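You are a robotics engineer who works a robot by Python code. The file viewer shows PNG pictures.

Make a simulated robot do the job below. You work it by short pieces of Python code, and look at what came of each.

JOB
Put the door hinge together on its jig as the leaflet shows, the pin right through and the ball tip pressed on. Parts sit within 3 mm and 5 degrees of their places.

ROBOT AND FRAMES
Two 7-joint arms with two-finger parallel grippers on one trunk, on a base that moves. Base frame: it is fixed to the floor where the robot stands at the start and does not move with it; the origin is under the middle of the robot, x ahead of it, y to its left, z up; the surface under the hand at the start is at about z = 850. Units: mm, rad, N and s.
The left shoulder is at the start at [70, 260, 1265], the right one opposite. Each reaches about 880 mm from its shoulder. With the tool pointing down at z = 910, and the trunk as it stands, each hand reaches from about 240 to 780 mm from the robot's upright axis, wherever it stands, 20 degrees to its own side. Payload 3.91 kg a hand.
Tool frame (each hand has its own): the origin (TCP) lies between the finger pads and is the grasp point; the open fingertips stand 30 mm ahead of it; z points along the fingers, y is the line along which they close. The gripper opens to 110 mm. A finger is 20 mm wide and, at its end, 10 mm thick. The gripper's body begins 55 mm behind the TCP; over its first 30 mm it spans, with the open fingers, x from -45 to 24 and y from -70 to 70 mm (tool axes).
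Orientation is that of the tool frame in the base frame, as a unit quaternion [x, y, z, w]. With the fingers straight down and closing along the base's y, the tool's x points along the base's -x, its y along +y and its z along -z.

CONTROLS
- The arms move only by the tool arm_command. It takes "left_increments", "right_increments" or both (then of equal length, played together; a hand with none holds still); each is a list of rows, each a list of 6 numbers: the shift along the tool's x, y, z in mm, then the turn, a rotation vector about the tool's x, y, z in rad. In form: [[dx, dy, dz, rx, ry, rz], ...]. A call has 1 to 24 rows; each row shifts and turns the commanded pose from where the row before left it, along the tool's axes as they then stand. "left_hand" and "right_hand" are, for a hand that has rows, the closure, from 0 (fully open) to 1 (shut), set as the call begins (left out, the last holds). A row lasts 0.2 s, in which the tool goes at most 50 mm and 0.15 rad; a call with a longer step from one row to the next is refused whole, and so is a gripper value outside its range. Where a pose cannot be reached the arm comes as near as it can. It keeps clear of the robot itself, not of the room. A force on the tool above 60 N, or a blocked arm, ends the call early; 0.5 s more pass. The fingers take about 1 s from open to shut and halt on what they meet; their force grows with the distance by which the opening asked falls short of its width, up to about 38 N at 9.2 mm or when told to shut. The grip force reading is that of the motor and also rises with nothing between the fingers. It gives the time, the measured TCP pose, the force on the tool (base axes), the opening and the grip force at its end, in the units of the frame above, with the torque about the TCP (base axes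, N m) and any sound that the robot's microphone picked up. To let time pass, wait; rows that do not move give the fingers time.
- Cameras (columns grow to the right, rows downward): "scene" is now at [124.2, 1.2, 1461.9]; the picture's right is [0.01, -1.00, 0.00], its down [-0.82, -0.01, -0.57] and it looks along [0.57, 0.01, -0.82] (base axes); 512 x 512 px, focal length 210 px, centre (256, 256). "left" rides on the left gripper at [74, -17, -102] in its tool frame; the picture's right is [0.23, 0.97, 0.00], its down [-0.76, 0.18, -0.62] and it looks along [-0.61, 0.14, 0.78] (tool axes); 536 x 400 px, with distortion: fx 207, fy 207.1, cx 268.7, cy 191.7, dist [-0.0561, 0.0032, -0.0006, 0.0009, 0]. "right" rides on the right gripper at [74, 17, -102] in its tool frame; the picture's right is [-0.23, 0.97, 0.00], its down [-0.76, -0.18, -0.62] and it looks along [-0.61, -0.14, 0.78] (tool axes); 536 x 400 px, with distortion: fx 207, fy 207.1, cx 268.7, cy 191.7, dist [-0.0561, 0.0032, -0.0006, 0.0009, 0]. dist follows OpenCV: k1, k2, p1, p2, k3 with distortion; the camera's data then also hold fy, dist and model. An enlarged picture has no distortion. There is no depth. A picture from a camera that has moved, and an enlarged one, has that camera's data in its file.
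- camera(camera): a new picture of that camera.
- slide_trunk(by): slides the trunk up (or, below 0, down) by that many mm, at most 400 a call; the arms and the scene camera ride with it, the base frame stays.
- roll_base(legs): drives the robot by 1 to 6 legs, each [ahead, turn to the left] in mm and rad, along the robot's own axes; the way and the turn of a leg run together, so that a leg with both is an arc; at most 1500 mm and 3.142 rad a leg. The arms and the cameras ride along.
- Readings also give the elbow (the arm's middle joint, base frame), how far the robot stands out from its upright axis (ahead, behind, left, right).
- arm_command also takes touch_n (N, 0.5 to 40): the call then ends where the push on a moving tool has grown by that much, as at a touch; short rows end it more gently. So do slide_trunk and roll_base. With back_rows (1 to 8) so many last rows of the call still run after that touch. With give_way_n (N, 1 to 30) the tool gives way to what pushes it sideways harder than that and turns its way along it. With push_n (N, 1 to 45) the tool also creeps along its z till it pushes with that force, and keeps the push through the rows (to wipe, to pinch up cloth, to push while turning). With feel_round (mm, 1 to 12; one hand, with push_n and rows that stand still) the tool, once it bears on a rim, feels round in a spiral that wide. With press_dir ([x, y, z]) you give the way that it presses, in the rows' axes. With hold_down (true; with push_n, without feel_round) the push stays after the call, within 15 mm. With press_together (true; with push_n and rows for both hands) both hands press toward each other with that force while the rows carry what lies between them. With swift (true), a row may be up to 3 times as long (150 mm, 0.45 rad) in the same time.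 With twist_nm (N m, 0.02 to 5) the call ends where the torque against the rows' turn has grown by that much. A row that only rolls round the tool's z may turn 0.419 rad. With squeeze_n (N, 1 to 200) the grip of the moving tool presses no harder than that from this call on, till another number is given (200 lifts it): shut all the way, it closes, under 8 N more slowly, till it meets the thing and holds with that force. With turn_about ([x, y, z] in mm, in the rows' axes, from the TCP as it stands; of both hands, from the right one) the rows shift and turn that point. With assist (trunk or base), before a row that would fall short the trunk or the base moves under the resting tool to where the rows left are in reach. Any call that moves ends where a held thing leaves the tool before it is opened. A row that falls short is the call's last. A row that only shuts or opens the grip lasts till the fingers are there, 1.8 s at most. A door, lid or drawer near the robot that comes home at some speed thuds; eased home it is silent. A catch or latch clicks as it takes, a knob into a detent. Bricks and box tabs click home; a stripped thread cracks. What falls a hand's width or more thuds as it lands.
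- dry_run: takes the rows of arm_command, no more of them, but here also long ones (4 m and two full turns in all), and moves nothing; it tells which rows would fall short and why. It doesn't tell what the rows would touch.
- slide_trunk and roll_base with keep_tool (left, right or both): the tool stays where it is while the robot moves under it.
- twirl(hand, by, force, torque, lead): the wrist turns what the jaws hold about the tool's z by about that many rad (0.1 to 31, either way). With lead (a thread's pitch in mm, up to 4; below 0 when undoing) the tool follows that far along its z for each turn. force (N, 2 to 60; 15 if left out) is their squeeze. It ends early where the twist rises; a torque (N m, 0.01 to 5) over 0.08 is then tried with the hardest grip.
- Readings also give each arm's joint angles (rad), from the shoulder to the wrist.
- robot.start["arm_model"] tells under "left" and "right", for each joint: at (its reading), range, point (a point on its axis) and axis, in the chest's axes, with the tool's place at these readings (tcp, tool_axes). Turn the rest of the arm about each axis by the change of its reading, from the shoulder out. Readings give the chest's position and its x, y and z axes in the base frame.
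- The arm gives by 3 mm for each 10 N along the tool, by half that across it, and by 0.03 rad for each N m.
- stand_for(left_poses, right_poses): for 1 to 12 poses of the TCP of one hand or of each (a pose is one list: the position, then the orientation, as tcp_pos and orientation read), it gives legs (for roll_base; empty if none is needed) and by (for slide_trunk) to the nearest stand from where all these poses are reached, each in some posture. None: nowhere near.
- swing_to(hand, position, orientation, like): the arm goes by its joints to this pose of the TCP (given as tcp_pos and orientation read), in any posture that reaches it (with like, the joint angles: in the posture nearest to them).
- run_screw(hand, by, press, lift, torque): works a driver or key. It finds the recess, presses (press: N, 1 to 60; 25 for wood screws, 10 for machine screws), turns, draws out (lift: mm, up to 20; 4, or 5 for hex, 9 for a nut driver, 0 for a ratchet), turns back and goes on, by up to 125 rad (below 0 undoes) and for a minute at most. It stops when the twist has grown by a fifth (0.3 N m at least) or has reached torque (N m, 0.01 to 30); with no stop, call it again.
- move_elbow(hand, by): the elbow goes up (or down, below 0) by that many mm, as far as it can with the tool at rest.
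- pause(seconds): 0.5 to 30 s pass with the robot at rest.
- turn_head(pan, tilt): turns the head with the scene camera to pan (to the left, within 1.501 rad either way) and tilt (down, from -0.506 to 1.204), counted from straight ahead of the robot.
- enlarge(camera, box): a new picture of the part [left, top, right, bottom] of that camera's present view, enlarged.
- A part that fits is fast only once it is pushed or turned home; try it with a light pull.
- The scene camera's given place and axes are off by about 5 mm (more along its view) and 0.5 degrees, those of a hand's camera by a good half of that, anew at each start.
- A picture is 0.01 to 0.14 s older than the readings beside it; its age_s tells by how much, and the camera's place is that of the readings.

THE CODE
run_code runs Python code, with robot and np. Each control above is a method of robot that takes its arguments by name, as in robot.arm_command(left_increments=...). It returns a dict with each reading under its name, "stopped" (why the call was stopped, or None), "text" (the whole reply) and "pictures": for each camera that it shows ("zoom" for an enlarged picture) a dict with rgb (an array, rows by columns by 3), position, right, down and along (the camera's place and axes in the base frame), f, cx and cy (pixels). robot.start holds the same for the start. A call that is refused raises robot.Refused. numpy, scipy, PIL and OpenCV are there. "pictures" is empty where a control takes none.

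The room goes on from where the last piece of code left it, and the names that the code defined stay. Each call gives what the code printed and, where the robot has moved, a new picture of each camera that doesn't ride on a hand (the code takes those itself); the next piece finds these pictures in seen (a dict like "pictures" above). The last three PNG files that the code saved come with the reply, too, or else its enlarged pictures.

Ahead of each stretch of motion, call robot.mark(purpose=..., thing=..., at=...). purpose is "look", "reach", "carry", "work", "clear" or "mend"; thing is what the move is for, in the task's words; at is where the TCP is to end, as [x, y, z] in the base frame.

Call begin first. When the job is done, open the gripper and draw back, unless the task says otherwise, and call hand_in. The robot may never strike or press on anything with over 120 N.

Request:
begin()

```text
The code runs in /workdir/runs/start0.
t: 0.0
left_tcp_pos: [393.9, 404.3, 1134.8]
left_orientation: [-0.001, 1.0, 0.0, 0.0]
left_ft_force: [-0.8, -0.3, -0.1]
left_torque: [-0.01, -0.04, -0.03]
left_opening: 110.1
left_grasp_force: 0.2
left_joint angles: [-0.449, 2.286, 0.449, 2.238, -1.066, 0.415, 2.669]
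left_elbow: [207.8, 536.0, 1488.8]
right_tcp_pos: [457.0, -10.4, 1185.0]
right_orientation: [0.0, 1.0, 0.0, -0.001]
right_ft_force: [-0.3, -0.7, -0.5]
right_torque: [-0.01, 0.03, 0.01]
right_opening: 110.2
right_grasp_force: 0.1
right_joint angles: [2.171, 0.044, -1.765, 1.728, -1.306, 0.565, -3.011]
right_elbow: [387.8, -243.0, 1474.6]
trunk travel left (down, up): [-775.0, 165.0]
robot x, y, heading: [1.4, -0.0, -0.001]
stands out: [503.0, 284.0, 620.0, 323.0]
chest position: [-0.0, -0.2, 1264.9]
chest axes: [[1.0, 0.0, -0.0002], [0.0, 1.0, -0.0002], [0.0002, 0.0002, 1.0]]
head pan, tilt: [0.012, 0.963]
at 0 s; pictures: scene
```

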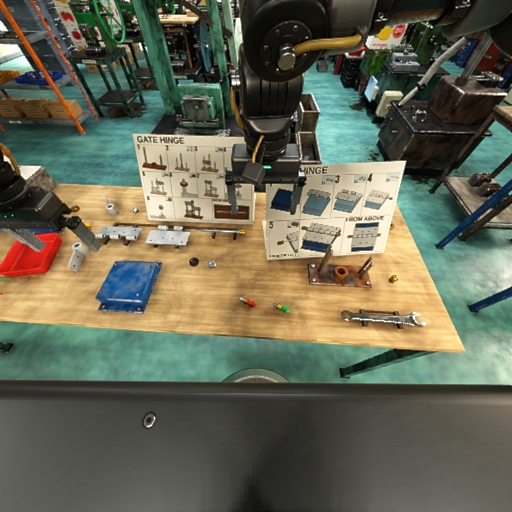

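```python
from PIL import Image
print(robot.start.keys())
def sv(p,name): Image.fromarray(np.asarray(p['rgb']).astype(np.uint8)).save(name)
def zoom(cam,box,name=None):
    r=robot.enlarge(camera=cam,box=box); p=r['pictures']['zoom']
    if name: sv(p,name)
    return p
z1=zoom('scene',[260,150,410,270],'z1.png')
z2=zoom('scene',[125,125,265,235],'z2.png')
z3=zoom('scene',[80,200,260,325],'z3.png')
print({k:v for k,v in z1.items() if k!='rgb'}, z1['rgb'].shape)
```

```text
dict_keys(['stopped', 'text', 't', 'left_tcp_pos', 'left_orientation', 'left_ft_force', 'left_torque', 'left_opening', 'left_grasp_force', 'left_joint angles', 'left_elbow', 'right_tcp_pos', 'right_orientation', 'right_ft_force', 'right_torque', 'right_opening', 'right_grasp_force', 'right_joint angles', 'right_elbow', 'trunk travel left (down, up)', 'robot x, y, heading', 'stands out', 'chest position', 'chest axes', 'head pan, tilt', 'pictures', 'arm_model'])
{'position': array([1.2420e+02, 1.2000e+00, 1.4619e+03]), 'right': array([ 1.230e-02, -9.999e-01,  2.000e-04]), 'down': array([-0.8208, -0.0102, -0.5711]), 'along': array([ 0.571 ,  0.0069, -0.8209]), 'f': 718.1, 'cx': -13.7, 'cy': 413.0, 'age_s': 0.115} (512, 512, 3)
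at 0 s; pictures: z1.png, z2.png, z3.png
```

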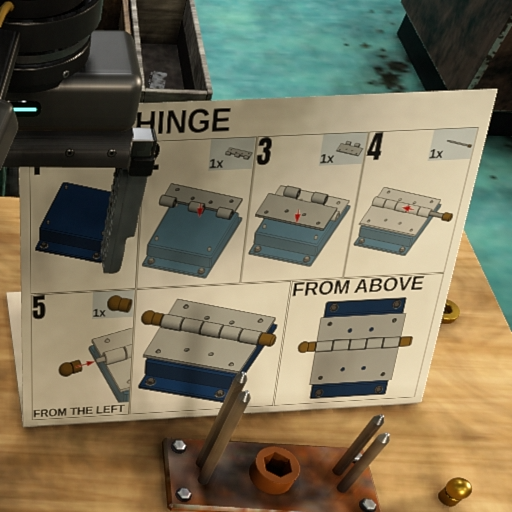

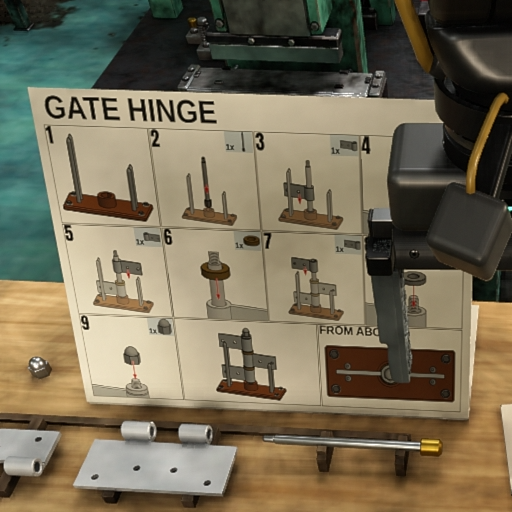

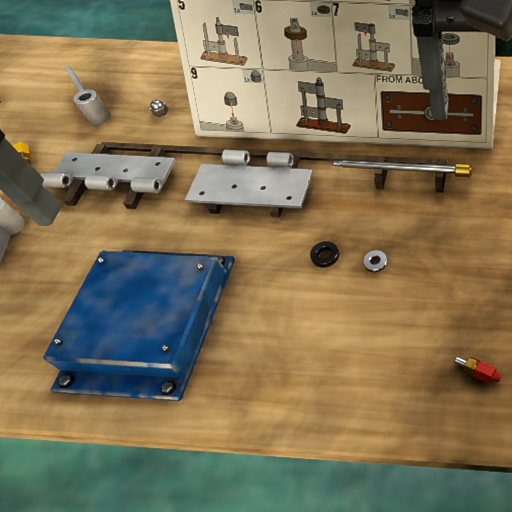

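```python
z1=zoom('scene',[295,180,345,230],'z1.png')
z2=zoom('scene',[335,180,400,230],'z2.png')
z3=zoom('scene',[262,215,322,265],'z3.png')
```

```text
at 0 s; pictures: z1.png, z2.png, z3.png
```

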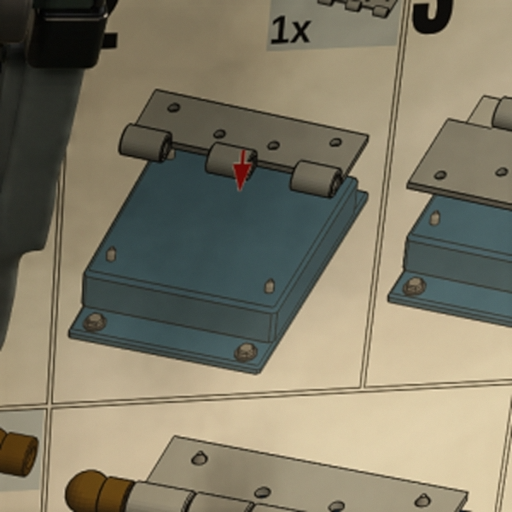

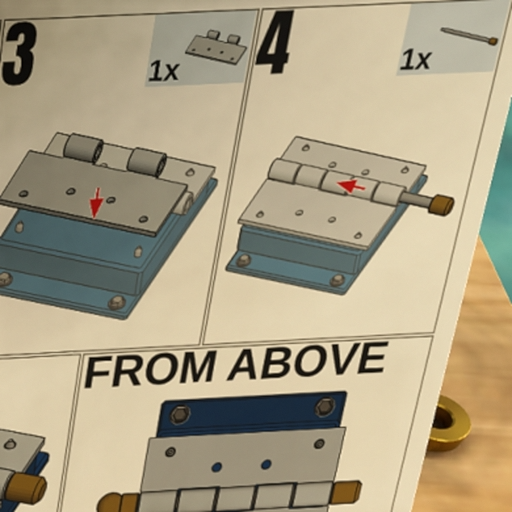

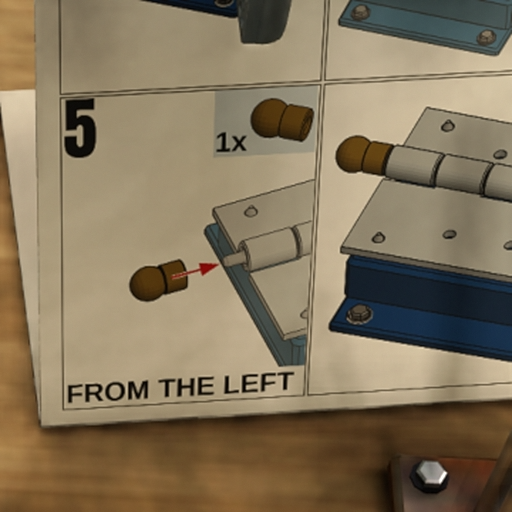

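```python
z1=zoom('scene',[295,215,350,265],'z1.png')
z2=zoom('scene',[340,210,395,265],'z2.png')
z3=zoom('scene',[350,210,440,300],'z3.png')
```

```text
at 0 s; pictures: z1.png, z2.png, z3.png
```

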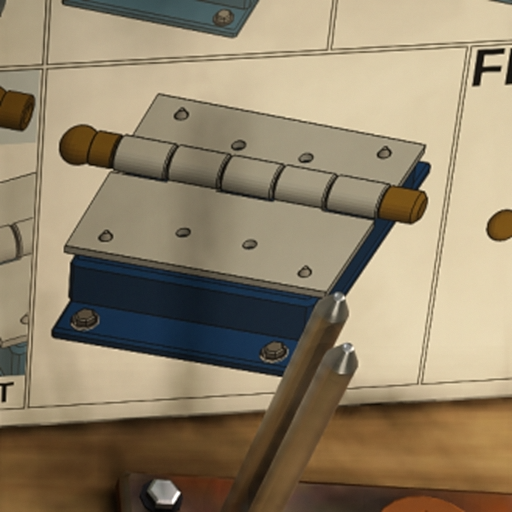

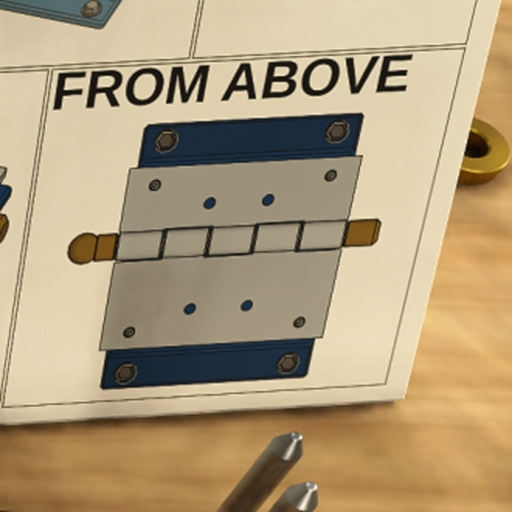

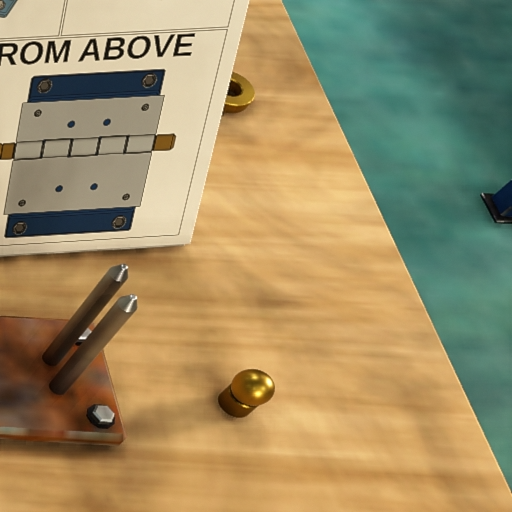

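```python
zj=zoom('scene',[90,250,170,320],'z1.png')
zl=zoom('scene',[90,205,195,260],'z2.png')
zp=zoom('scene',[180,205,260,275],'z3.png')
```

```text
at 0 s; pictures: z1.png, z2.png, z3.png
```

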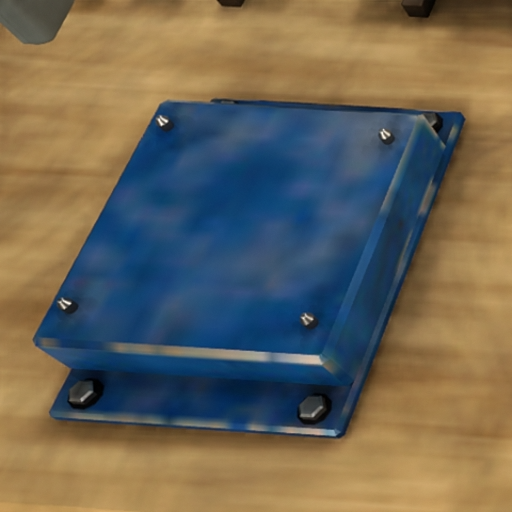

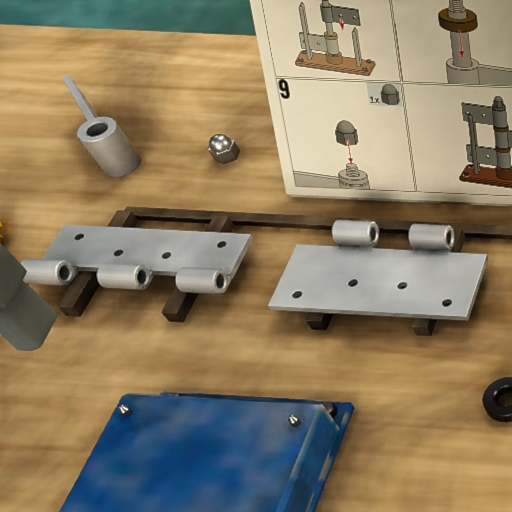

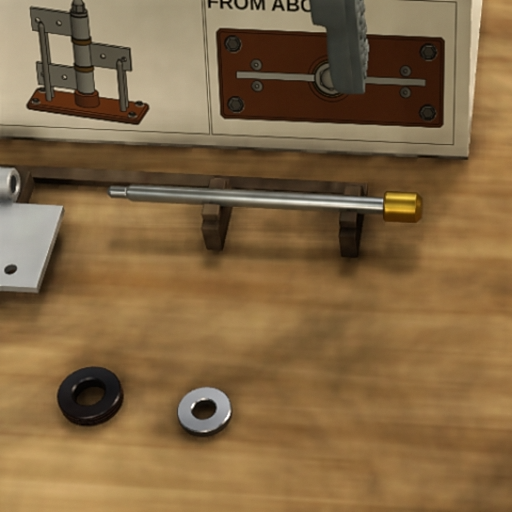

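```python
def cam(c,name=None):
    r=robot.camera(camera=c); p=r['pictures'][c]
    if name: sv(p,name)
    return p
L0=cam('left','l.png'); R0=cam('right','r.png'); S0=cam('scene')
for p in (L0,R0,S0): print({k:v for k,v in p.items() if k!='rgb'})
print(robot.start['arm_model'])
print(robot.start['text'])
```

```text
{'position': array([ 319.6,  385.5, 1237.2]), 'right': array([-2.284e-01,  9.736e-01, -4.000e-04]), 'down': array([0.7612, 0.1787, 0.6235]), 'along': array([ 0.607 ,  0.1422, -0.7819]), 'f': 207.0, 'cx': 268.7, 'cy': 191.7, 'fy': 207.1, 'dist': array([-0.0561,  0.0032, -0.0006,  0.0009,  0.    ]), 'model': 'radial', 'age_s': 0.108}
{'position': array([ 383.7,    6.2, 1286.2]), 'right': array([2.281e-01, 9.736e-01, 4.000e-04]), 'down': array([ 0.7611, -0.1785,  0.6236]), 'along': array([ 0.6072, -0.142 , -0.7818]), 'f': 207.0, 'cx': 268.7, 'cy': 191.7, 'fy': 207.1, 'dist': array([-0.0561,  0.0032, -0.0006,  0.0009,  0.    ]), 'model': 'radial', 'age_s': 0.096}
{'position': array([1.2420e+02, 1.2000e+00, 1.4619e+03]), 'right': array([ 1.230e-02, -9.999e-01,  2.000e-04]), 'down': array([-0.8208, -0.0102, -0.5711]), 'along': array([ 0.571 ,  0.0069, -0.8209]), 'f': 210.4, 'cx': 256.0, 'cy': 256.0, 'age_s': 0.115}
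{'left': {'at': [-0.44925, 2.28638, 0.4482, 2.23821, -1.06675, 0.41574, 2.66931], 'range': [[-1.15192, 2.96706], [-0.40143, 2.56563], [-2.56563, 2.56563], [0.03491, 2.51327], [-1.46608, 1.46608], [-2.00713, 2.00713], [-3.00197, 3.00197]], 'point': [[69.8, 187.5, 0.1], [69.8, 259.9, 0.1], [102.1, 345.6, 67.2], [207.2, 536.6, 220.8], [365.3, 389.3, 130.8], [393.2, 403.6, 59.9], [393.3, 403.7, 4.9]], 'axis': [[0.0, -1.0, -0.0002], [0.9008, 0.0001, -0.4341], [-0.2848, -0.7546, -0.5911], [0.0951, 0.5914, -0.8008], [-0.8141, -0.4167, -0.4044], [-0.4557, 0.8902, 0.0001], [-0.0004, -0.0004, 1.0]], 'slides': [False, False, False, False, False, False, False], 'tcp': [393.3, 403.7, -130.1], 'tool_axes': [[-1.0, -0.0008, -0.0004], [-0.0008, 1.0, 0.0004], [0.0004, 0.0004, -1.0]]}, 'right': {'at': [2.17154, 0.04276, -1.76435, 1.72753, -1.30463, 0.56636, -3.00999], 'range': [[-1.15192, 2.96706], [-0.40143, 2.56563], [-2.56563, 2.56563], [0.03491, 2.51327], [-1.46608, 1.46608], [-2.00713, 2.00713], [-3.00197, 3.00197]], 'point': [[69.8, -188.0, 0.0], [69.8, -260.4, 0.0], [163.4, -265.3, 64.2], [386.1, -246.2, 209.6], [415.0, -16.5, 174.9], [456.3, -11.0, 109.5], [456.3, -10.9, 54.5]], 'axis': [[0.0, -1.0, -0.0002], [0.5654, 0.0002, -0.8248], [0.824, -0.0429, 0.5649], [-0.5481, 0.1921, 0.8141], [0.8363, 0.1107, 0.5369], [-0.1316, 0.9913, 0.0006], [0.0004, 0.0006, -1.0]], 'slides': [False, False, False, False, False, False, False], 'tcp': [456.4, -10.9, -80.5], 'tool_axes': [[-1.0, -0.0003, -0.0004], [-0.0003, 1.0, 0.0006], [0.0004, 0.0006, -1.0]]}}
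t: 0.0
left_tcp_pos: [393.9, 404.3, 1134.8]
left_orientation: [-0.001, 1.0, 0.0, 0.0]
left_ft_force: [-0.8, -0.3, -0.1]
left_torque: [-0.01, -0.04, -0.03]
left_opening: 110.1
left_grasp_force: 0.2
left_joint angles: [-0.449, 2.286, 0.449, 2.238, -1.066, 0.415, 2.669]
left_elbow: [207.8, 536.0, 1488.8]
right_tcp_pos: [457.0, -10.4, 1185.0]
right_orientation: [0.0, 1.0, 0.0, -0.001]
right_ft_force: [-0.3, -0.7, -0.5]
right_torque: [-0.01, 0.03, 0.01]
right_opening: 110.2
right_grasp_force: 0.1
right_joint angles: [2.171, 0.044, -1.765, 1.728, -1.306, 0.565, -3.011]
right_elbow: [387.8, -243.0, 1474.6]
trunk travel left (down, up): [-775.0, 165.0]
robot x, y, heading: [1.4, -0.0, -0.001]
stands out: [503.0, 284.0, 620.0, 323.0]
chest position: [-0.0, -0.2, 1264.9]
chest axes: [[1.0, 0.0, -0.0002], [0.0, 1.0, -0.0002], [0.0002, 0.0002, 1.0]]
head pan, tilt: [0.012, 0.963]
at 0 s; pictures: l.png, r.png
```

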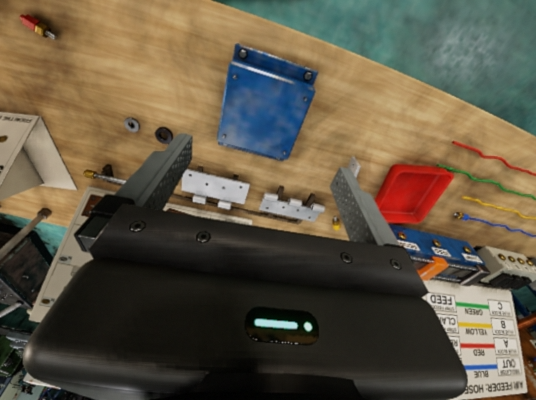

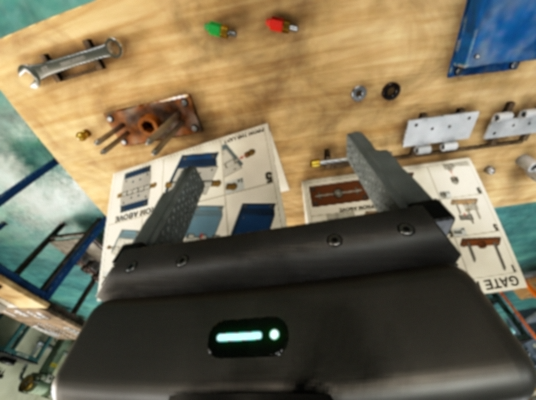

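```python
Lj=zoom('left',[205,35,335,165],'z1.png')
La=zoom('left',[255,170,330,245],'z2.png')
Lb=zoom('left',[175,150,255,230],'z3.png')
for p in (Lj,La,Lb): print({k:v for k,v in p.items() if k!='rgb'},p['rgb'].shape)
```

```text
{'position': array([ 319.6,  385.5, 1237.2]), 'right': array([-2.284e-01,  9.736e-01, -4.000e-04]), 'down': array([0.7612, 0.1787, 0.6235]), 'along': array([ 0.607 ,  0.1422, -0.7819]), 'f': 601.6, 'cx': 264.5, 'cy': 473.0, 'age_s': 0.108} (396, 536, 3)
{'position': array([ 319.6,  385.5, 1237.2]), 'right': array([-2.284e-01,  9.736e-01, -4.000e-04]), 'down': array([0.7612, 0.1787, 0.6235]), 'along': array([ 0.607 ,  0.1422, -0.7819]), 'f': 1083.2, 'cx': 142.4, 'cy': 114.1, 'age_s': 0.108} (396, 536, 3)
{'position': array([ 319.6,  385.5, 1237.2]), 'right': array([-2.284e-01,  9.736e-01, -4.000e-04]), 'down': array([0.7612, 0.1787, 0.6235]), 'along': array([ 0.607 ,  0.1422, -0.7819]), 'f': 1008.7, 'cx': 533.0, 'cy': 206.0, 'age_s': 0.108} (396, 536, 3)
at 0 s; pictures: z1.png, z2.png, z3.png
```

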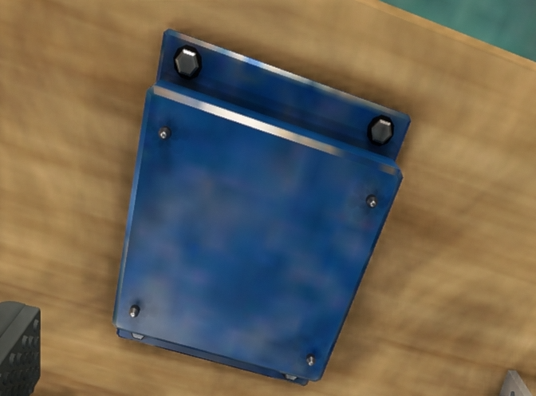

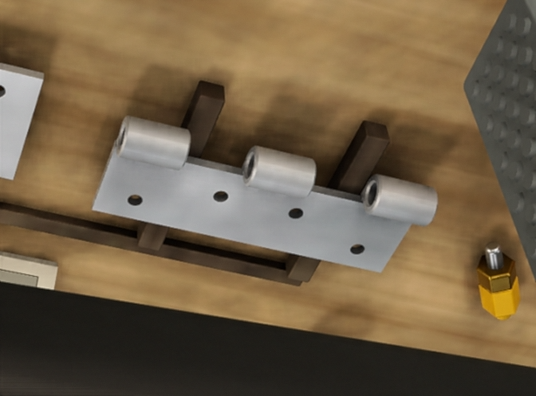

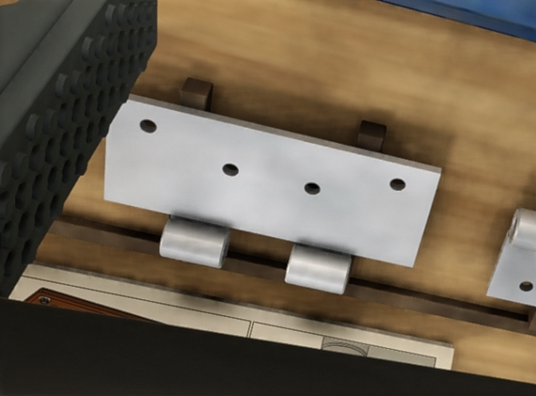

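```python
Sa=zoom('scene',[92,210,147,265],'z1.png')
Sb=zoom('scene',[140,210,195,265],'z2.png')
Rp=zoom('right',[295,110,405,220],'z3.png')
```

```text
at 0 s; pictures: z1.png, z2.png, z3.png
```

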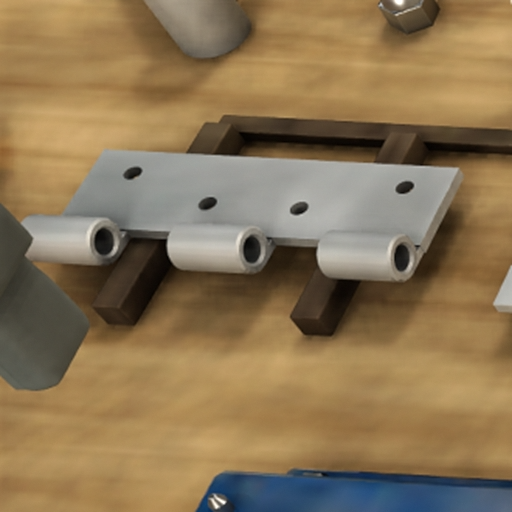

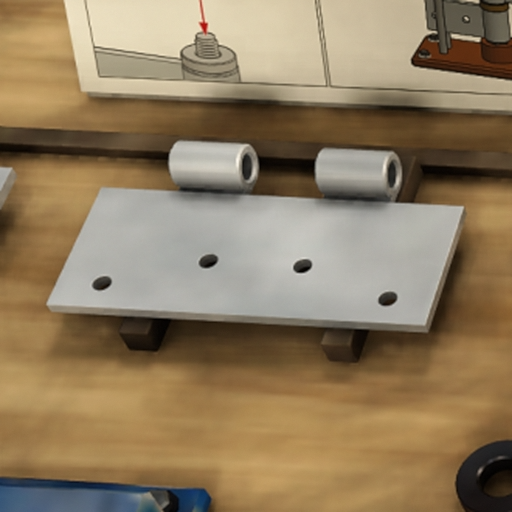

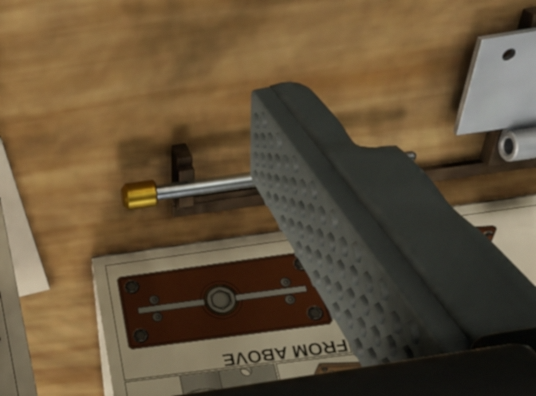

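```python
import cv2
np.set_printoptions(precision=2,suppress=True,linewidth=150)
def ray(p,uv):
    u,v=uv
    if 'dist' in p and p.get('dist') is not None:
        K=np.array([[p['f'],0,p['cx']],[0,p['fy'],p['cy']],[0,0,1.]])
        x,y=cv2.undistortPoints(np.array([[[u,v]]],float),K,np.array(p['dist'],float))[0,0]
    else:
        x=(u-p['cx'])/p['f']; y=(v-p['cy'])/p['f']
    d=x*np.array(p['right'])+y*np.array(p['down'])+np.array(p['along'])
    return np.array(p['position'],float), d/np.linalg.norm(d)
def tri(*obs):
    A=np.zeros((3,3));b=np.zeros(3);rs=[]
    for p,uv in obs:
        o,d=ray(p,uv); M=np.eye(3)-np.outer(d,d); A+=M;b+=M@o; rs.append((o,M))
    X=np.linalg.solve(A,b)
    return X,[round(float(np.linalg.norm(M@(X-o))),2) for o,M in rs]
def onz(p,uv,z):
    o,d=ray(p,uv); return o+d*(z-o[2])/d[2]
def proj(p,X):
    X=np.array(X,float)-np.array(p['position']); 
    x=X@p['right']/(X@p['along']); y=X@p['down']/(X@p['along'])
    if 'dist' in p and p.get('dist') is not None:
        k1,k2,p1,p2,k3=p['dist']; r2=x*x+y*y; s=1+k1*r2+k2*r2*r2
        x,y=x*s+2*p1*x*y+p2*(r2+2*x*x), y*s+p1*(r2+2*y*y)+2*p2*x*y
        return np.array([p['f']*x+p['cx'],p['fy']*y+p['cy']])
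    return np.array([p['f']*x+p['cx'],p['f']*y+p['cy']])
print('studs')
for n,a,b in [('far left',(162,120),(311,359)),('far right',(385,133),(134,311)),('near left',(65,302),(372,201)),('near right',(308,317),(164,133))]:
    print(n,*tri((zj,a),(Lj,b)))
print('jig top corners')
for n,a,b in [('nl',(36,341),(402,176)),('nr',(322,358),(150,92)),('fr',(420,117),(114,324)),('fl',(162,103),(319,379))]:
    print(n,*tri((zj,a),(Lj,b)))
print('bolts')
for n,a,b in [('nl',(84,392),(381,130)),('nr',(313,408),(187,62))]:
    print(n,*tri((zj,a),(Lj,b)))
print('leaf A holes')
for a,b in [((132.5,173),(357.5,249)),((207.5,203),(296,213)),((299,208),(221,196)),((404.5,187),(135.5,199.5)),((105,150),(382,271)),((460,168),(93,209))]:
    print(*tri((Sa,a),(La,b)))
print('knuckle faces A')
for a,b in [((103,240),(371,194)),((253,248),(250,166)),((402,257),(123,138))]:
    print(*tri((Sa,a),(La,b)))
print('leaf B holes')
for a,b in [((102,283),(398,184.5)),((208.5,261),(312,188.5)),((302.5,266),(230.5,170)),((387.5,298.5),(148.5,126)),((101,187),(414,267)),((464,206),(104,199)),((48,305),(441,172))]:
    print(*tri((Sb,a),(Lb,b)))
print('pin head',tri((zp,(403,207)),(Rp,(139,194))), 'tip',tri((zp,(110,191)),(Rp,(415,156))))
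```

```text
studs
far left [485.47 455.51 895.67] [2.77, 2.77]
far right [480.75 343.58 892.66] [2.45, 2.45]
near left [388.68 463.3  891.07] [3.36, 3.36]
near right [382.48 349.42 890.71] [2.9, 2.9]
jig top corners
nl [375.08 478.09 878.31] [3.79, 3.79]
nr [366.42 340.05 884.09] [3.92, 3.92]
fr [494.03 331.78 887.71] [2.81, 2.81]
fl [501.61 466.28 887.61] [3.4, 3.4]
bolts
nl [359.89 464.16 853.63] [3.47, 3.47]
nr [353.28 353.47 854.46] [3.44, 3.44]
leaf A holes
[652.48 567.79 876.31] [2.55, 2.55]
[639.03 533.36 873.88] [2.5, 2.5]
[638.43 497.46 871.98] [2.44, 2.44]
[651.09 460.22 870.53] [2.23, 2.23]
[665.36 585.09 875.24] [2.27, 2.27]
[663.37 442.68 868.53] [2.2, 2.2]
knuckle faces A
[612.54 558.62 882.37] [2.71, 2.71]
[613.58 503.52 876.97] [2.59, 2.59]
[612.35 446.   874.41] [2.95, 2.95]
leaf B holes
[605.41 389.32 867.22] [2.6, 2.6]
[617.34 350.99 866.69] [2.5, 2.5]
[615.89 313.71 865.84] [2.45, 2.45]
[600.62 277.07 864.8 ] [2.3, 2.3]
[654.22 404.29 867.75] [2.19, 2.19]
[648.22 256.48 864.68] [1.92, 1.92]
[594.65 407.4  866.42] [2.44, 2.44]
pin head (array([666.18,  58.34, 842.85]), [0.11, 0.11]) tip (array([671.66, 237.41, 851.2 ]), [2.2, 2.2])
at 0 s; pictures: none, as the robot has not moved
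```

```python
Sball=zoom('scene',[376,260,412,296],'z1.png')
Rball=zoom('right',[62,118,106,152],'z2.png')
Rw=zoom('right',[340,60,430,128],'z3.png')
```

```text
at 0 s; pictures: z1.png, z2.png, z3.png
```

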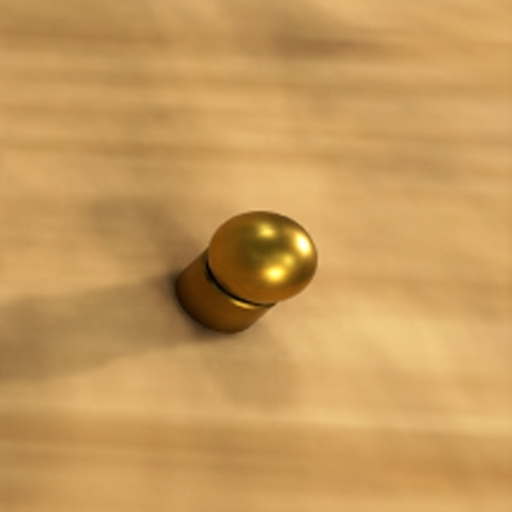

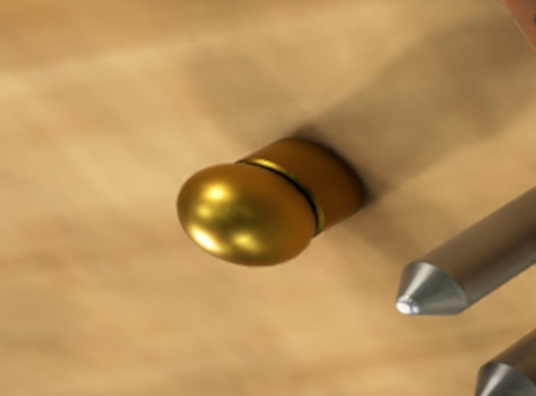

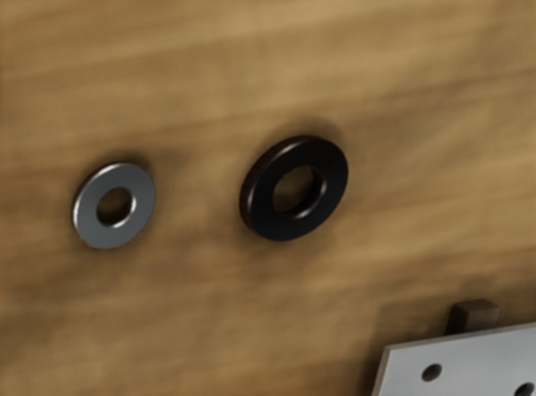

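```python
Lw=zoom('left',[80,108,190,190],'z1.png')
Rl=zoom('right',[395,90,536,165],'z2.png')
Rj=zoom('right',[436,0,536,80],'z3.png')
```

```text
at 0 s; pictures: z1.png, z2.png, z3.png
```

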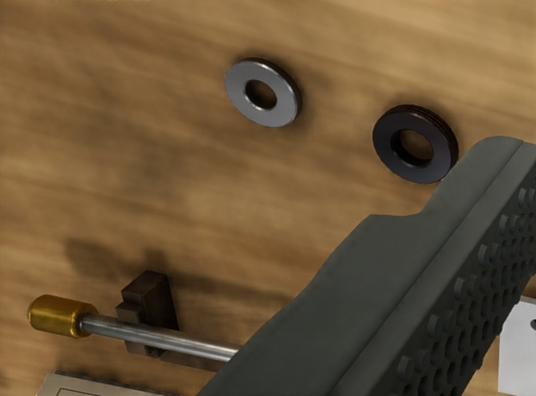

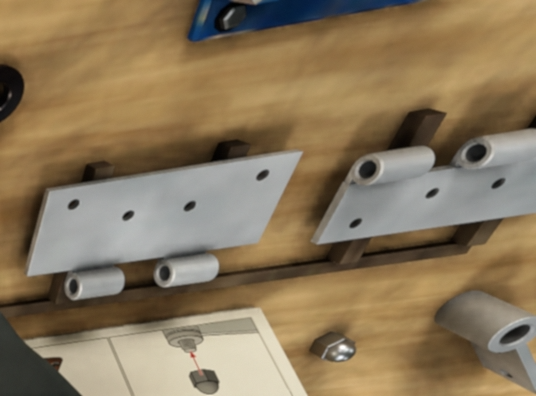

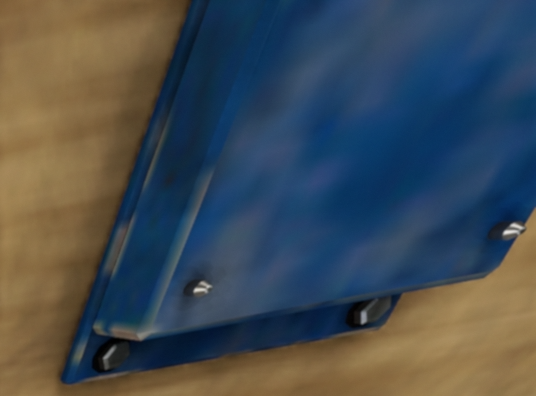

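```python
Sg=zoom('scene',[298,230,383,315],'z1.png')
Rg=zoom('right',[90,80,210,170],'z2.png')
Spin=zoom('scene',[192,205,252,265],'z3.png')
```

```text
at 0 s; pictures: z1.png, z2.png, z3.png
```

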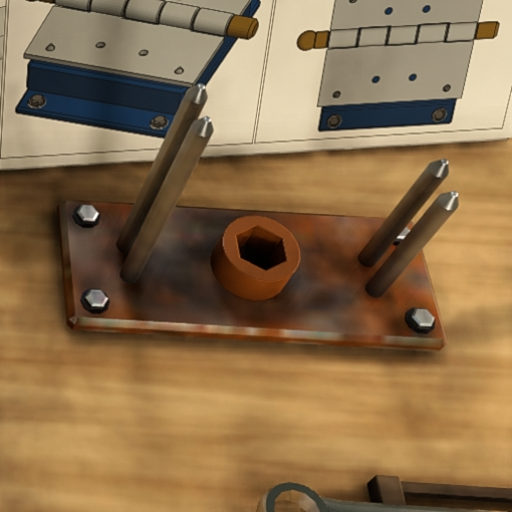

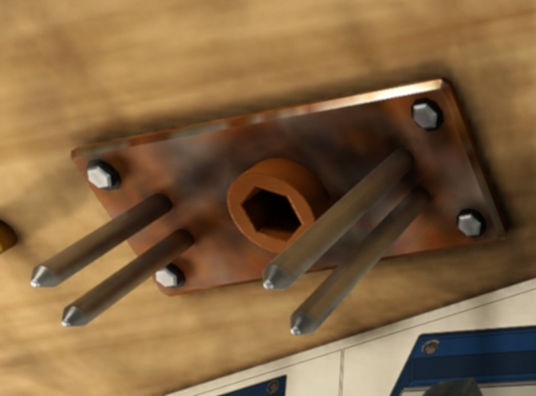

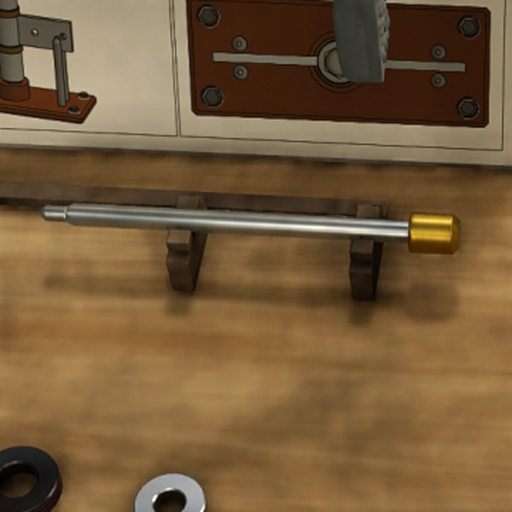

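```python
from scipy.optimize import least_squares
from scipy.spatial.transform import Rotation as Rot
def camR(p):
    M=np.array([p['right'],p['down'],p['along']],float).T
    U,_,Vt=np.linalg.svd(M); return U@Vt
def corr(p,m,s=None):
    R=camR(p); d=np.array(m,float)+(0 if s is None else s)
    q=dict(p); q['position']=np.array(p['position'])+R@d[:3]
    R2=R@Rot.from_rotvec(d[3:]).as_matrix()
    q['right'],q['down'],q['along']=R2[:,0],R2[:,1],R2[:,2]
    return q
OBS=[]  # (cam, shot, picture, name, uv, sigma)
def add(c,shot,p,d,sig=1.0):
    for n,uv in d.items(): OBS.append((c,shot,p,n,np.array(uv,float),sig))
add('scene','S0',zj,dict(sFL=(161,119),sFR=(384,132),sNL=(64,301),sNR=(308,316),bNL=(83,391),bNR=(313,408)),1.5)
add('left','L0',Lj,dict(sFL=(311,360),sFR=(134,312),sNL=(372,202),sNR=(164,134),bNL=(381,131),bNR=(187,63)),1.0)
add('right','R0',Rj,dict(sFR=(209,289),sFL=(521,230)),2)
add('scene','S0',Sa,dict(A1=(132.5,173),A2=(207.5,203),A3=(299,208),A4=(404.5,187),AcL=(105,150),AcR=(460,168),Ak1=(103,240),Ak2=(253,248),Ak3=(402,257)))
add('left','L0',La,dict(A1=(357.5,249),A2=(296,213),A3=(221,196),A4=(135.5,199.5),AcL=(382,271),AcR=(93,209)))
add('left','L0',La,dict(Ak1=(371,194),Ak2=(250,166),Ak3=(123,138)),2)
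add('right','R0',Rl,dict(A2=(498,183),A3=(432,193),A4=(355.5,223),Ak3=(367,169),Ak2=(476,152),AcR=(315,243),B1=(263,175),B2=(190,206),B3=(128,215),B4=(73.5,204.5),BcNL=(303,152),BcNR=(49,189),BcFL=(258,243),BcFR=(28,275),Bk1=(164,272),Bk2=(73,286)))
add('scene','S0',Sb,dict(B1=(102,283),B2=(208.5,261),B3=(302.5,266),B4=(387.5,298.5),BcFL=(101,187),BcFR=(464,206),BcNL=(48,305),BcNR=(427,326),Bk1=(247,167),Bk2=(392,175)))
add('left','L0',Lb,dict(B1=(398,184.5),B2=(312,188.5),B3=(230.5,170),B4=(148.5,126),BcFL=(414,267),BcFR=(104,199),BcNL=(441,172)))
add('scene','S0',zp,dict(wS=(204.5,409),wB=(90,393),pH=(403,207)),1.5)
add('left','L0',Lw,dict(wS=(261,94),wB=(412,147),pH=(59,316)),1.5)
add('right','R0',Rw,dict(wS=(114,207),wB=(296,190)),1.5)
add('right','R0',Rp,dict(pH=(139,194),pT=(416,156)),1.5)
add('scene','S0',Spin,dict(pT=(43,213)),1.5)
add('scene','S0',Sball,dict(ball=(263,257)),2)
add('right','R0',Rball,dict(ball=(246,214),g4=(406,307)),2)
add('scene','S0',Sg,dict(g1=(201,87),g2=(207,120),g3=(445,162),g4=(455,195),gb1=(87,214),gb2=(95,299),gb3=(422,319)))
add('right','R0',Rg,dict(g1=(295,331),g2=(269,285),g3=(66,323),g4=(35,284),gb1=(469,224),gb2=(425,115),gb3=(99,176)))
PRI={'scene':np.array([4,4,6,.007,.007,.007]),'left':np.array([2,2,3,.004,.004,.004]),'right':np.array([2,2,3,.004,.004,.004])}
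SH=np.array([.5,.5,.5,.001,.001,.001])
SAMEZ=[['sFL','sFR','sNL','sNR'],['A1','A2','A3','A4','AcL','AcR','B1','B2','B3','B4','BcFL','BcFR','BcNL','BcNR'],['g1','g2'],['g3','g4'],['gb1','gb2','gb3'],['bNL','bNR'],['Ak1','Ak2','Ak3','Bk1','Bk2'],['pH','pT']]
EXTRA=[]
def BA(verbose=True):
    from scipy.sparse import lil_matrix
    names=sorted({o[3] for o in OBS}); shots=sorted({o[1] for o in OBS}); cams=['scene','left','right']
    names=[n for n in names if len({o[1] for o in OBS if o[3]==n})>1]
    ob=[o for o in OBS if o[3] in names]
    X0=np.array([tri(*[(o[2],o[4]) for o in ob if o[3]==n])[0] for n in names])
    ni={n:i for i,n in enumerate(names)}; si={s:i for i,s in enumerate(shots)}
    Rs=[camR(o[2]) for o in ob]
    def un(x):
        M={c:x[6*i:6*i+6]*PRI[c] for i,c in enumerate(cams)}
        S=x[18:18+6*len(shots)].reshape(-1,6)*SH
        return M,S,x[18+6*len(shots):].reshape(-1,3)
    def res(x):
        M,S,X=un(x); r=list(x[:18+6*len(shots)])
        cache={}
        for o,R in zip(ob,Rs):
            k=id(o[2])
            if k not in cache: cache[k]=corr(o[2],M[o[0]],S[si[o[1]]])
            r+=list((proj(cache[k],X[ni[o[3]]])-o[4])/o[5])
        for g in SAMEZ:
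            z=np.array([X[ni[n],2] for n in g if n in ni])
            if len(z)>1: r+=list((z-z.mean())/0.2)
        P={n:X[ni[n]] for n in names}
        for f in EXTRA: r+=list(np.atleast_1d(f(P)))
        return np.array(r)
    x0=np.r_[np.zeros(18+6*len(shots)),X0.ravel()]
    s=least_squares(res,x0,loss='soft_l1',f_scale=2.0,max_nfev=40)
    M,S,X=un(s.x); P={n:X[ni[n]] for n in names}
    C=np.linalg.pinv(s.jac.T@s.jac); sd=np.sqrt(np.diag(C))[18+6*len(shots):].reshape(-1,3)
    r=s.fun[18+6*len(shots):18+6*len(shots)+2*len(ob)].reshape(-1,2)
    if verbose:
        print('rms',np.sqrt((r**2).mean()))
        for c in cams: print(c,M[c][:3],np.degrees(M[c][3:]))
        for n in names: print(n,P[n],sd[ni[n]])
        for o,e in zip(ob,r):
            if np.linalg.norm(e)>2.5: print('bad',o[1],o[3],e)
    return M,{s_:S[si[s_]] for s_ in shots},P
M,SS,P=BA()
```

```text
rms 0.39326546794402073
scene [-1.14 -3.22  0.7 ] [0.07 0.27 0.19]
left [ 0.38  1.19 -1.59] [ 0.06  0.04 -0.02]
right [-1.01 -1.8   1.75] [-0.17  0.   -0.15]
A1 [670.22 577.89 861.62] [3.99 4.02 4.07]
A2 [653.97 540.62 861.63] [3.82 3.7  4.07]
A3 [651.64 502.53 861.63] [3.76 3.41 4.07]
A4 [663.3  463.6  861.62] [3.8  3.14 4.07]
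AcL [682.73 594.9  861.58] [4.1  4.17 4.07]
AcR [674.01 444.52 861.55] [3.86 3.03 4.07]
Ak1 [629.25 569.24 867.35] [3.73 3.94 4.09]
Ak2 [625.34 508.37 867.35] [3.62 3.47 4.09]
Ak3 [621.66 447.97 867.31] [3.53 3.04 4.09]
B1 [613.66 390.06 861.63] [3.39 2.61 4.06]
B2 [625.28 350.99 861.63] [3.44 2.4  4.06]
B3 [623.   312.99 861.62] [3.41 2.21 4.06]
B4 [606.78 275.83 861.61] [3.28 2.05 4.06]
BcFL [664.06 405.32 861.58] [3.76 2.76 4.07]
BcFR [654.68 255.07 861.63] [3.61 2.04 4.07]
BcNL [602.47 408.22 861.59] [3.33 2.72 4.06]
BcNR [592.9  257.81 861.63] [3.2  1.98 4.07]
Bk1 [670.13 344.87 867.32] [3.83 2.47 4.09]
Bk2 [666.6  284.89 867.32] [3.78 2.17 4.09]
bNL [362.8  463.22 856.37] [2.31 2.89 4.11]
bNR [356.11 352.73 856.35] [2.23 2.21 4.1 ]
ball [ 461.91 -445.73  863.48] [3.08 5.56 4.88]
g1 [ 492.28 -207.36  998.95] [2.77 3.43 3.69]
g2 [ 473.36 -206.05  998.92] [2.65 3.41 3.69]
g3 [ 484.85 -340.42  949.92] [2.93 4.53 4.06]
g4 [ 465.75 -339.49  949.91] [2.81 4.51 4.06]
gb1 [ 510.69 -188.09  859.37] [3.02 3.34 4.66]
gb2 [ 456.52 -184.52  859.37] [2.7  3.28 4.66]
gb3 [ 446.07 -357.35  859.36] [2.86 4.69 4.66]
pH [647.74  53.32 870.53] [3.73 2.1  4.32]
pT [658.52 226.52 870.53] [3.92 2.19 4.33]
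sFL [491.38 457.11 892.74] [2.72 2.88 3.75]
sFR [484.84 343.27 892.72] [2.61 2.19 3.75]
sNL [391.84 462.79 892.72] [2.31 2.86 3.75]
sNR [385.32 348.64 892.7 ] [2.23 2.16 3.75]
wB [528.49 218.82 852.87] [2.83 1.86 4.12]
wS [520.35 156.07 849.86] [2.8  1.79 4.19]
at 0 s; pictures: none, as the robot has not moved
```

```python
def C(p,c,shot=None): return corr(p,M[c],SS.get(shot) if shot else None)
Sleft=zoom('scene',[0,190,130,320],'z1.png')
Lleft=zoom('left',[300,120,480,260],'z2.png')
Lj2=zoom('left',[212,40,292,100],'z3.png')
s0=C(S0,'scene','S0')
zt=846
print('table edge',onz(s0,(0,320),zt),onz(s0,(463,350),zt),onz(s0,(395,198),zt))
cz2=None
for n,uv in [('gate leaflet BL',(149,220)),('BR',(253,224)),('door leaflet BL',(266.5,259)),('BR',(383,252))]:
    print(n,onz(s0,uv,zt))
czj=C(zj,'scene','S0'); cLj=C(Lj,'left','L0')
for n,a,b in [('nl',(37,339),(402,177)),('nr',(322,356),(151,93)),('fr',(417,117),(115,323)),('fl',(162,103),(319,379))]:
    print(n,*tri((czj,a),(cLj,b)))
```

```text
table edge [321.92 755.65 846.  ] [ 249.43 -563.76  846.  ] [ 876.9 -610.8  846. ]
gate leaflet BL [732.22 439.07 846.  ]
BR [713.87  17.03 846.  ]
door leaflet BL [545.21 -33.32 846.  ]
BR [ 579.43 -457.02  846.  ]
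nl [378.49 477.2  880.17] [0.05, 0.05]
nr [369.57 339.67 885.36] [0.52, 0.52]
fr [497.18 331.84 887.32] [0.18, 0.18]
fl [507.89 468.02 883.12] [0.27, 0.27]
at 0 s; pictures: z1.png, z2.png, z3.png
```

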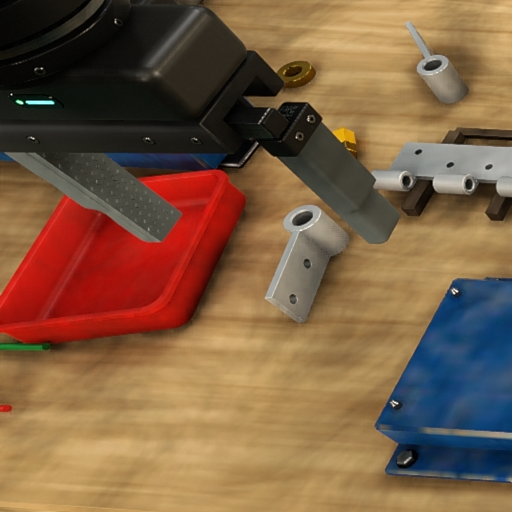

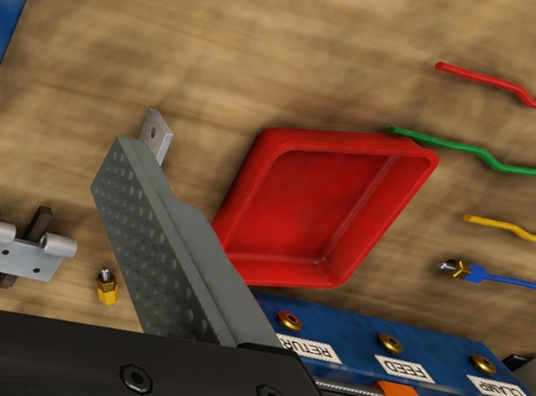

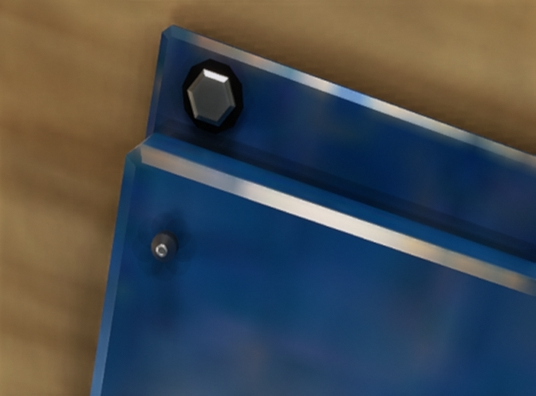

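```python
BL=onz(s0,(149,220),zt);BR=onz(s0,(253,224),zt); e=(BL-BR)/np.linalg.norm(BL-BR)
o,d=ray(s0,(133,134)); t=((BL-o)@e)/(d@e); print('gate leaflet top left',o+t*d)
BL2=onz(s0,(266.5,259),zt);BR2=onz(s0,(383,252),zt); e2=(BL2-BR2)/np.linalg.norm(BL2-BR2)
o,d=ray(s0,(405.5,160.5)); t=((BR2-o)@e2)/(d@e2); print('door leaflet top right',o+t*d)
u=P['sFL']-P['sFR']+P['sNL']-P['sNR']; u[2]=0; u/=np.linalg.norm(u); n=np.array([u[1],-u[0],0]); print('u',u,np.degrees(np.arctan2(u[0],u[1])))
cLj2=C(Lj2,'left','L0')
for z in (882,884,886):
    print(z,[ (np.round((onz(cLj2,q,z)-P['sNR'])@np.array([n,u]).T,1)) for q in [(141,163),(500,300),(143,146),(500,282),(126,160),(92,390),(104,390),(164,244)]])
cS=C(zoom('scene',[0,190,130,320]),'scene','S0')
print('gate part', onz(cS,(302,216),zt+40), onz(cS,(266,298),zt+40), onz(cS,(302,321),zt), 'tray',onz(cS,(240,190),zt+25),onz(cS,(160,315),zt+25))
# arm model
AM=robot.start['arm_model']
def fk(side,q):
    m=AM[side]; T=np.eye(4); pts=[]
    for i in range(7):
        a=np.array(m['axis'][i]);a/=np.linalg.norm(a); p=np.array(m['point'][i])
        pts.append(T[:3,:3]@p+T[:3,3])
        R=Rot.from_rotvec(a*(q[i]-m['at'][i])).as_matrix(); Ti=np.eye(4);Ti[:3,:3]=R;Ti[:3,3]=p-R@p; T=T@Ti
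    R0=np.array(m['tool_axes']).T; U,_,Vt=np.linalg.svd(R0); R0=U@Vt
    return T[:3,:3]@np.array(m['tcp'])+T[:3,3], T[:3,:3]@R0, np.array(pts)
def ik(side,pos,R,q0,chest=(0,0,1265),head=0.,w=0.02):
    Rb=Rot.from_euler('z',head).as_matrix(); pos=Rb.T@(np.array(pos)-chest); R=Rb.T@R
    rg=np.array(AM[side]['range']); q0=np.clip(q0,rg[:,0]+.02,rg[:,1]-.02)
    def f(q):
        p,Rr,_=fk(side,q); return np.r_[(p-pos)/10,Rot.from_matrix(Rr@R.T).as_rotvec()*20,(q-q0)*w]
    s=least_squares(f,q0,bounds=(rg[:,0],rg[:,1])); p,Rr,pts=fk(side,s.x)
    return s.x,np.linalg.norm(p-pos),np.linalg.norm(Rot.from_matrix(Rr@R.T).as_rotvec()),(Rb@pts.T).T+chest
def frame(z,x):
    z=np.array(z,float);z/=np.linalg.norm(z);x=np.array(x,float);x-=z*(x@z);x/=np.linalg.norm(x);return np.array([x,np.cross(z,x),z]).T
qL=np.array(robot.start['left_joint angles']); qR=np.array(robot.start['right_joint angles'])
for nm,pos,R in [('A',(624,523,890),frame((0,0,-1),-n)),('jigA',(448,403,915),frame((0,0,-1),-n)),('B',(636,305,890),frame((0,0,-1),u)),('jigB',(420,375,915),frame((0,0,-1),u))]:
    q,e1,e2,pts=ik('left',pos,R,qL); print(nm,q,round(e1,1),round(e2,3),pts[3])
```

```text
gate leaflet top left [ 887.    432.34 1106.75]
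door leaflet top right [ 729.29 -444.92 1108.77]
u [0.06 1.   0.  ] 3.2755238061793133
882 [array([-14.3,  -9.1]), array([-10.8,  83.3]), array([-17.8,  -9.2]), array([-14.7,  81.9]), array([-13.9, -12.6]), array([ 39.9, -12.6]), array([39. , -9.5]), array([ 1. , -0.6])]
884 [array([-14.6,  -8.8]), array([-11.2,  83. ]), array([-18.1,  -9. ]), array([-15. ,  81.6]), array([-14.2, -12.3]), array([ 39.3, -12.3]), array([38.4, -9.3]), array([ 0.6, -0.4])]
886 [array([-14.9,  -8.6]), array([-11.5,  82.7]), array([-18.4,  -8.7]), array([-15.3,  81.3]), array([-14.5, -12.1]), array([ 38.7, -12. ]), array([37.8, -9. ]), array([ 0.2, -0.3])]
gate part [571.83 625.49 886.  ] [486.7  612.93 886.  ] [488.54 612.15 846.  ] tray [613.17 713.8  871.  ] [478.71 707.98 871.  ]
A [-1.15  2.57  0.04  1.39 -0.21  0.39  2.45] 58.4 0.155 [ 372.96  464.89 1366.19]
jigA [-1.14  2.37  0.45  1.95 -0.72  0.02  2.53] 0.0 0.0 [ 337.01  513.59 1356.7 ]
B [-1.15  2.57  0.46  1.67 -0.44  0.17  1.02] 84.1 0.258 [ 377.9   454.32 1371.97]
jigB [-1.12  2.43  0.39  2.08 -0.65 -0.07  1.08] 0.0 0.0 [ 347.93  496.86 1368.25]
at 0 s; pictures: 035_zoom.png
```

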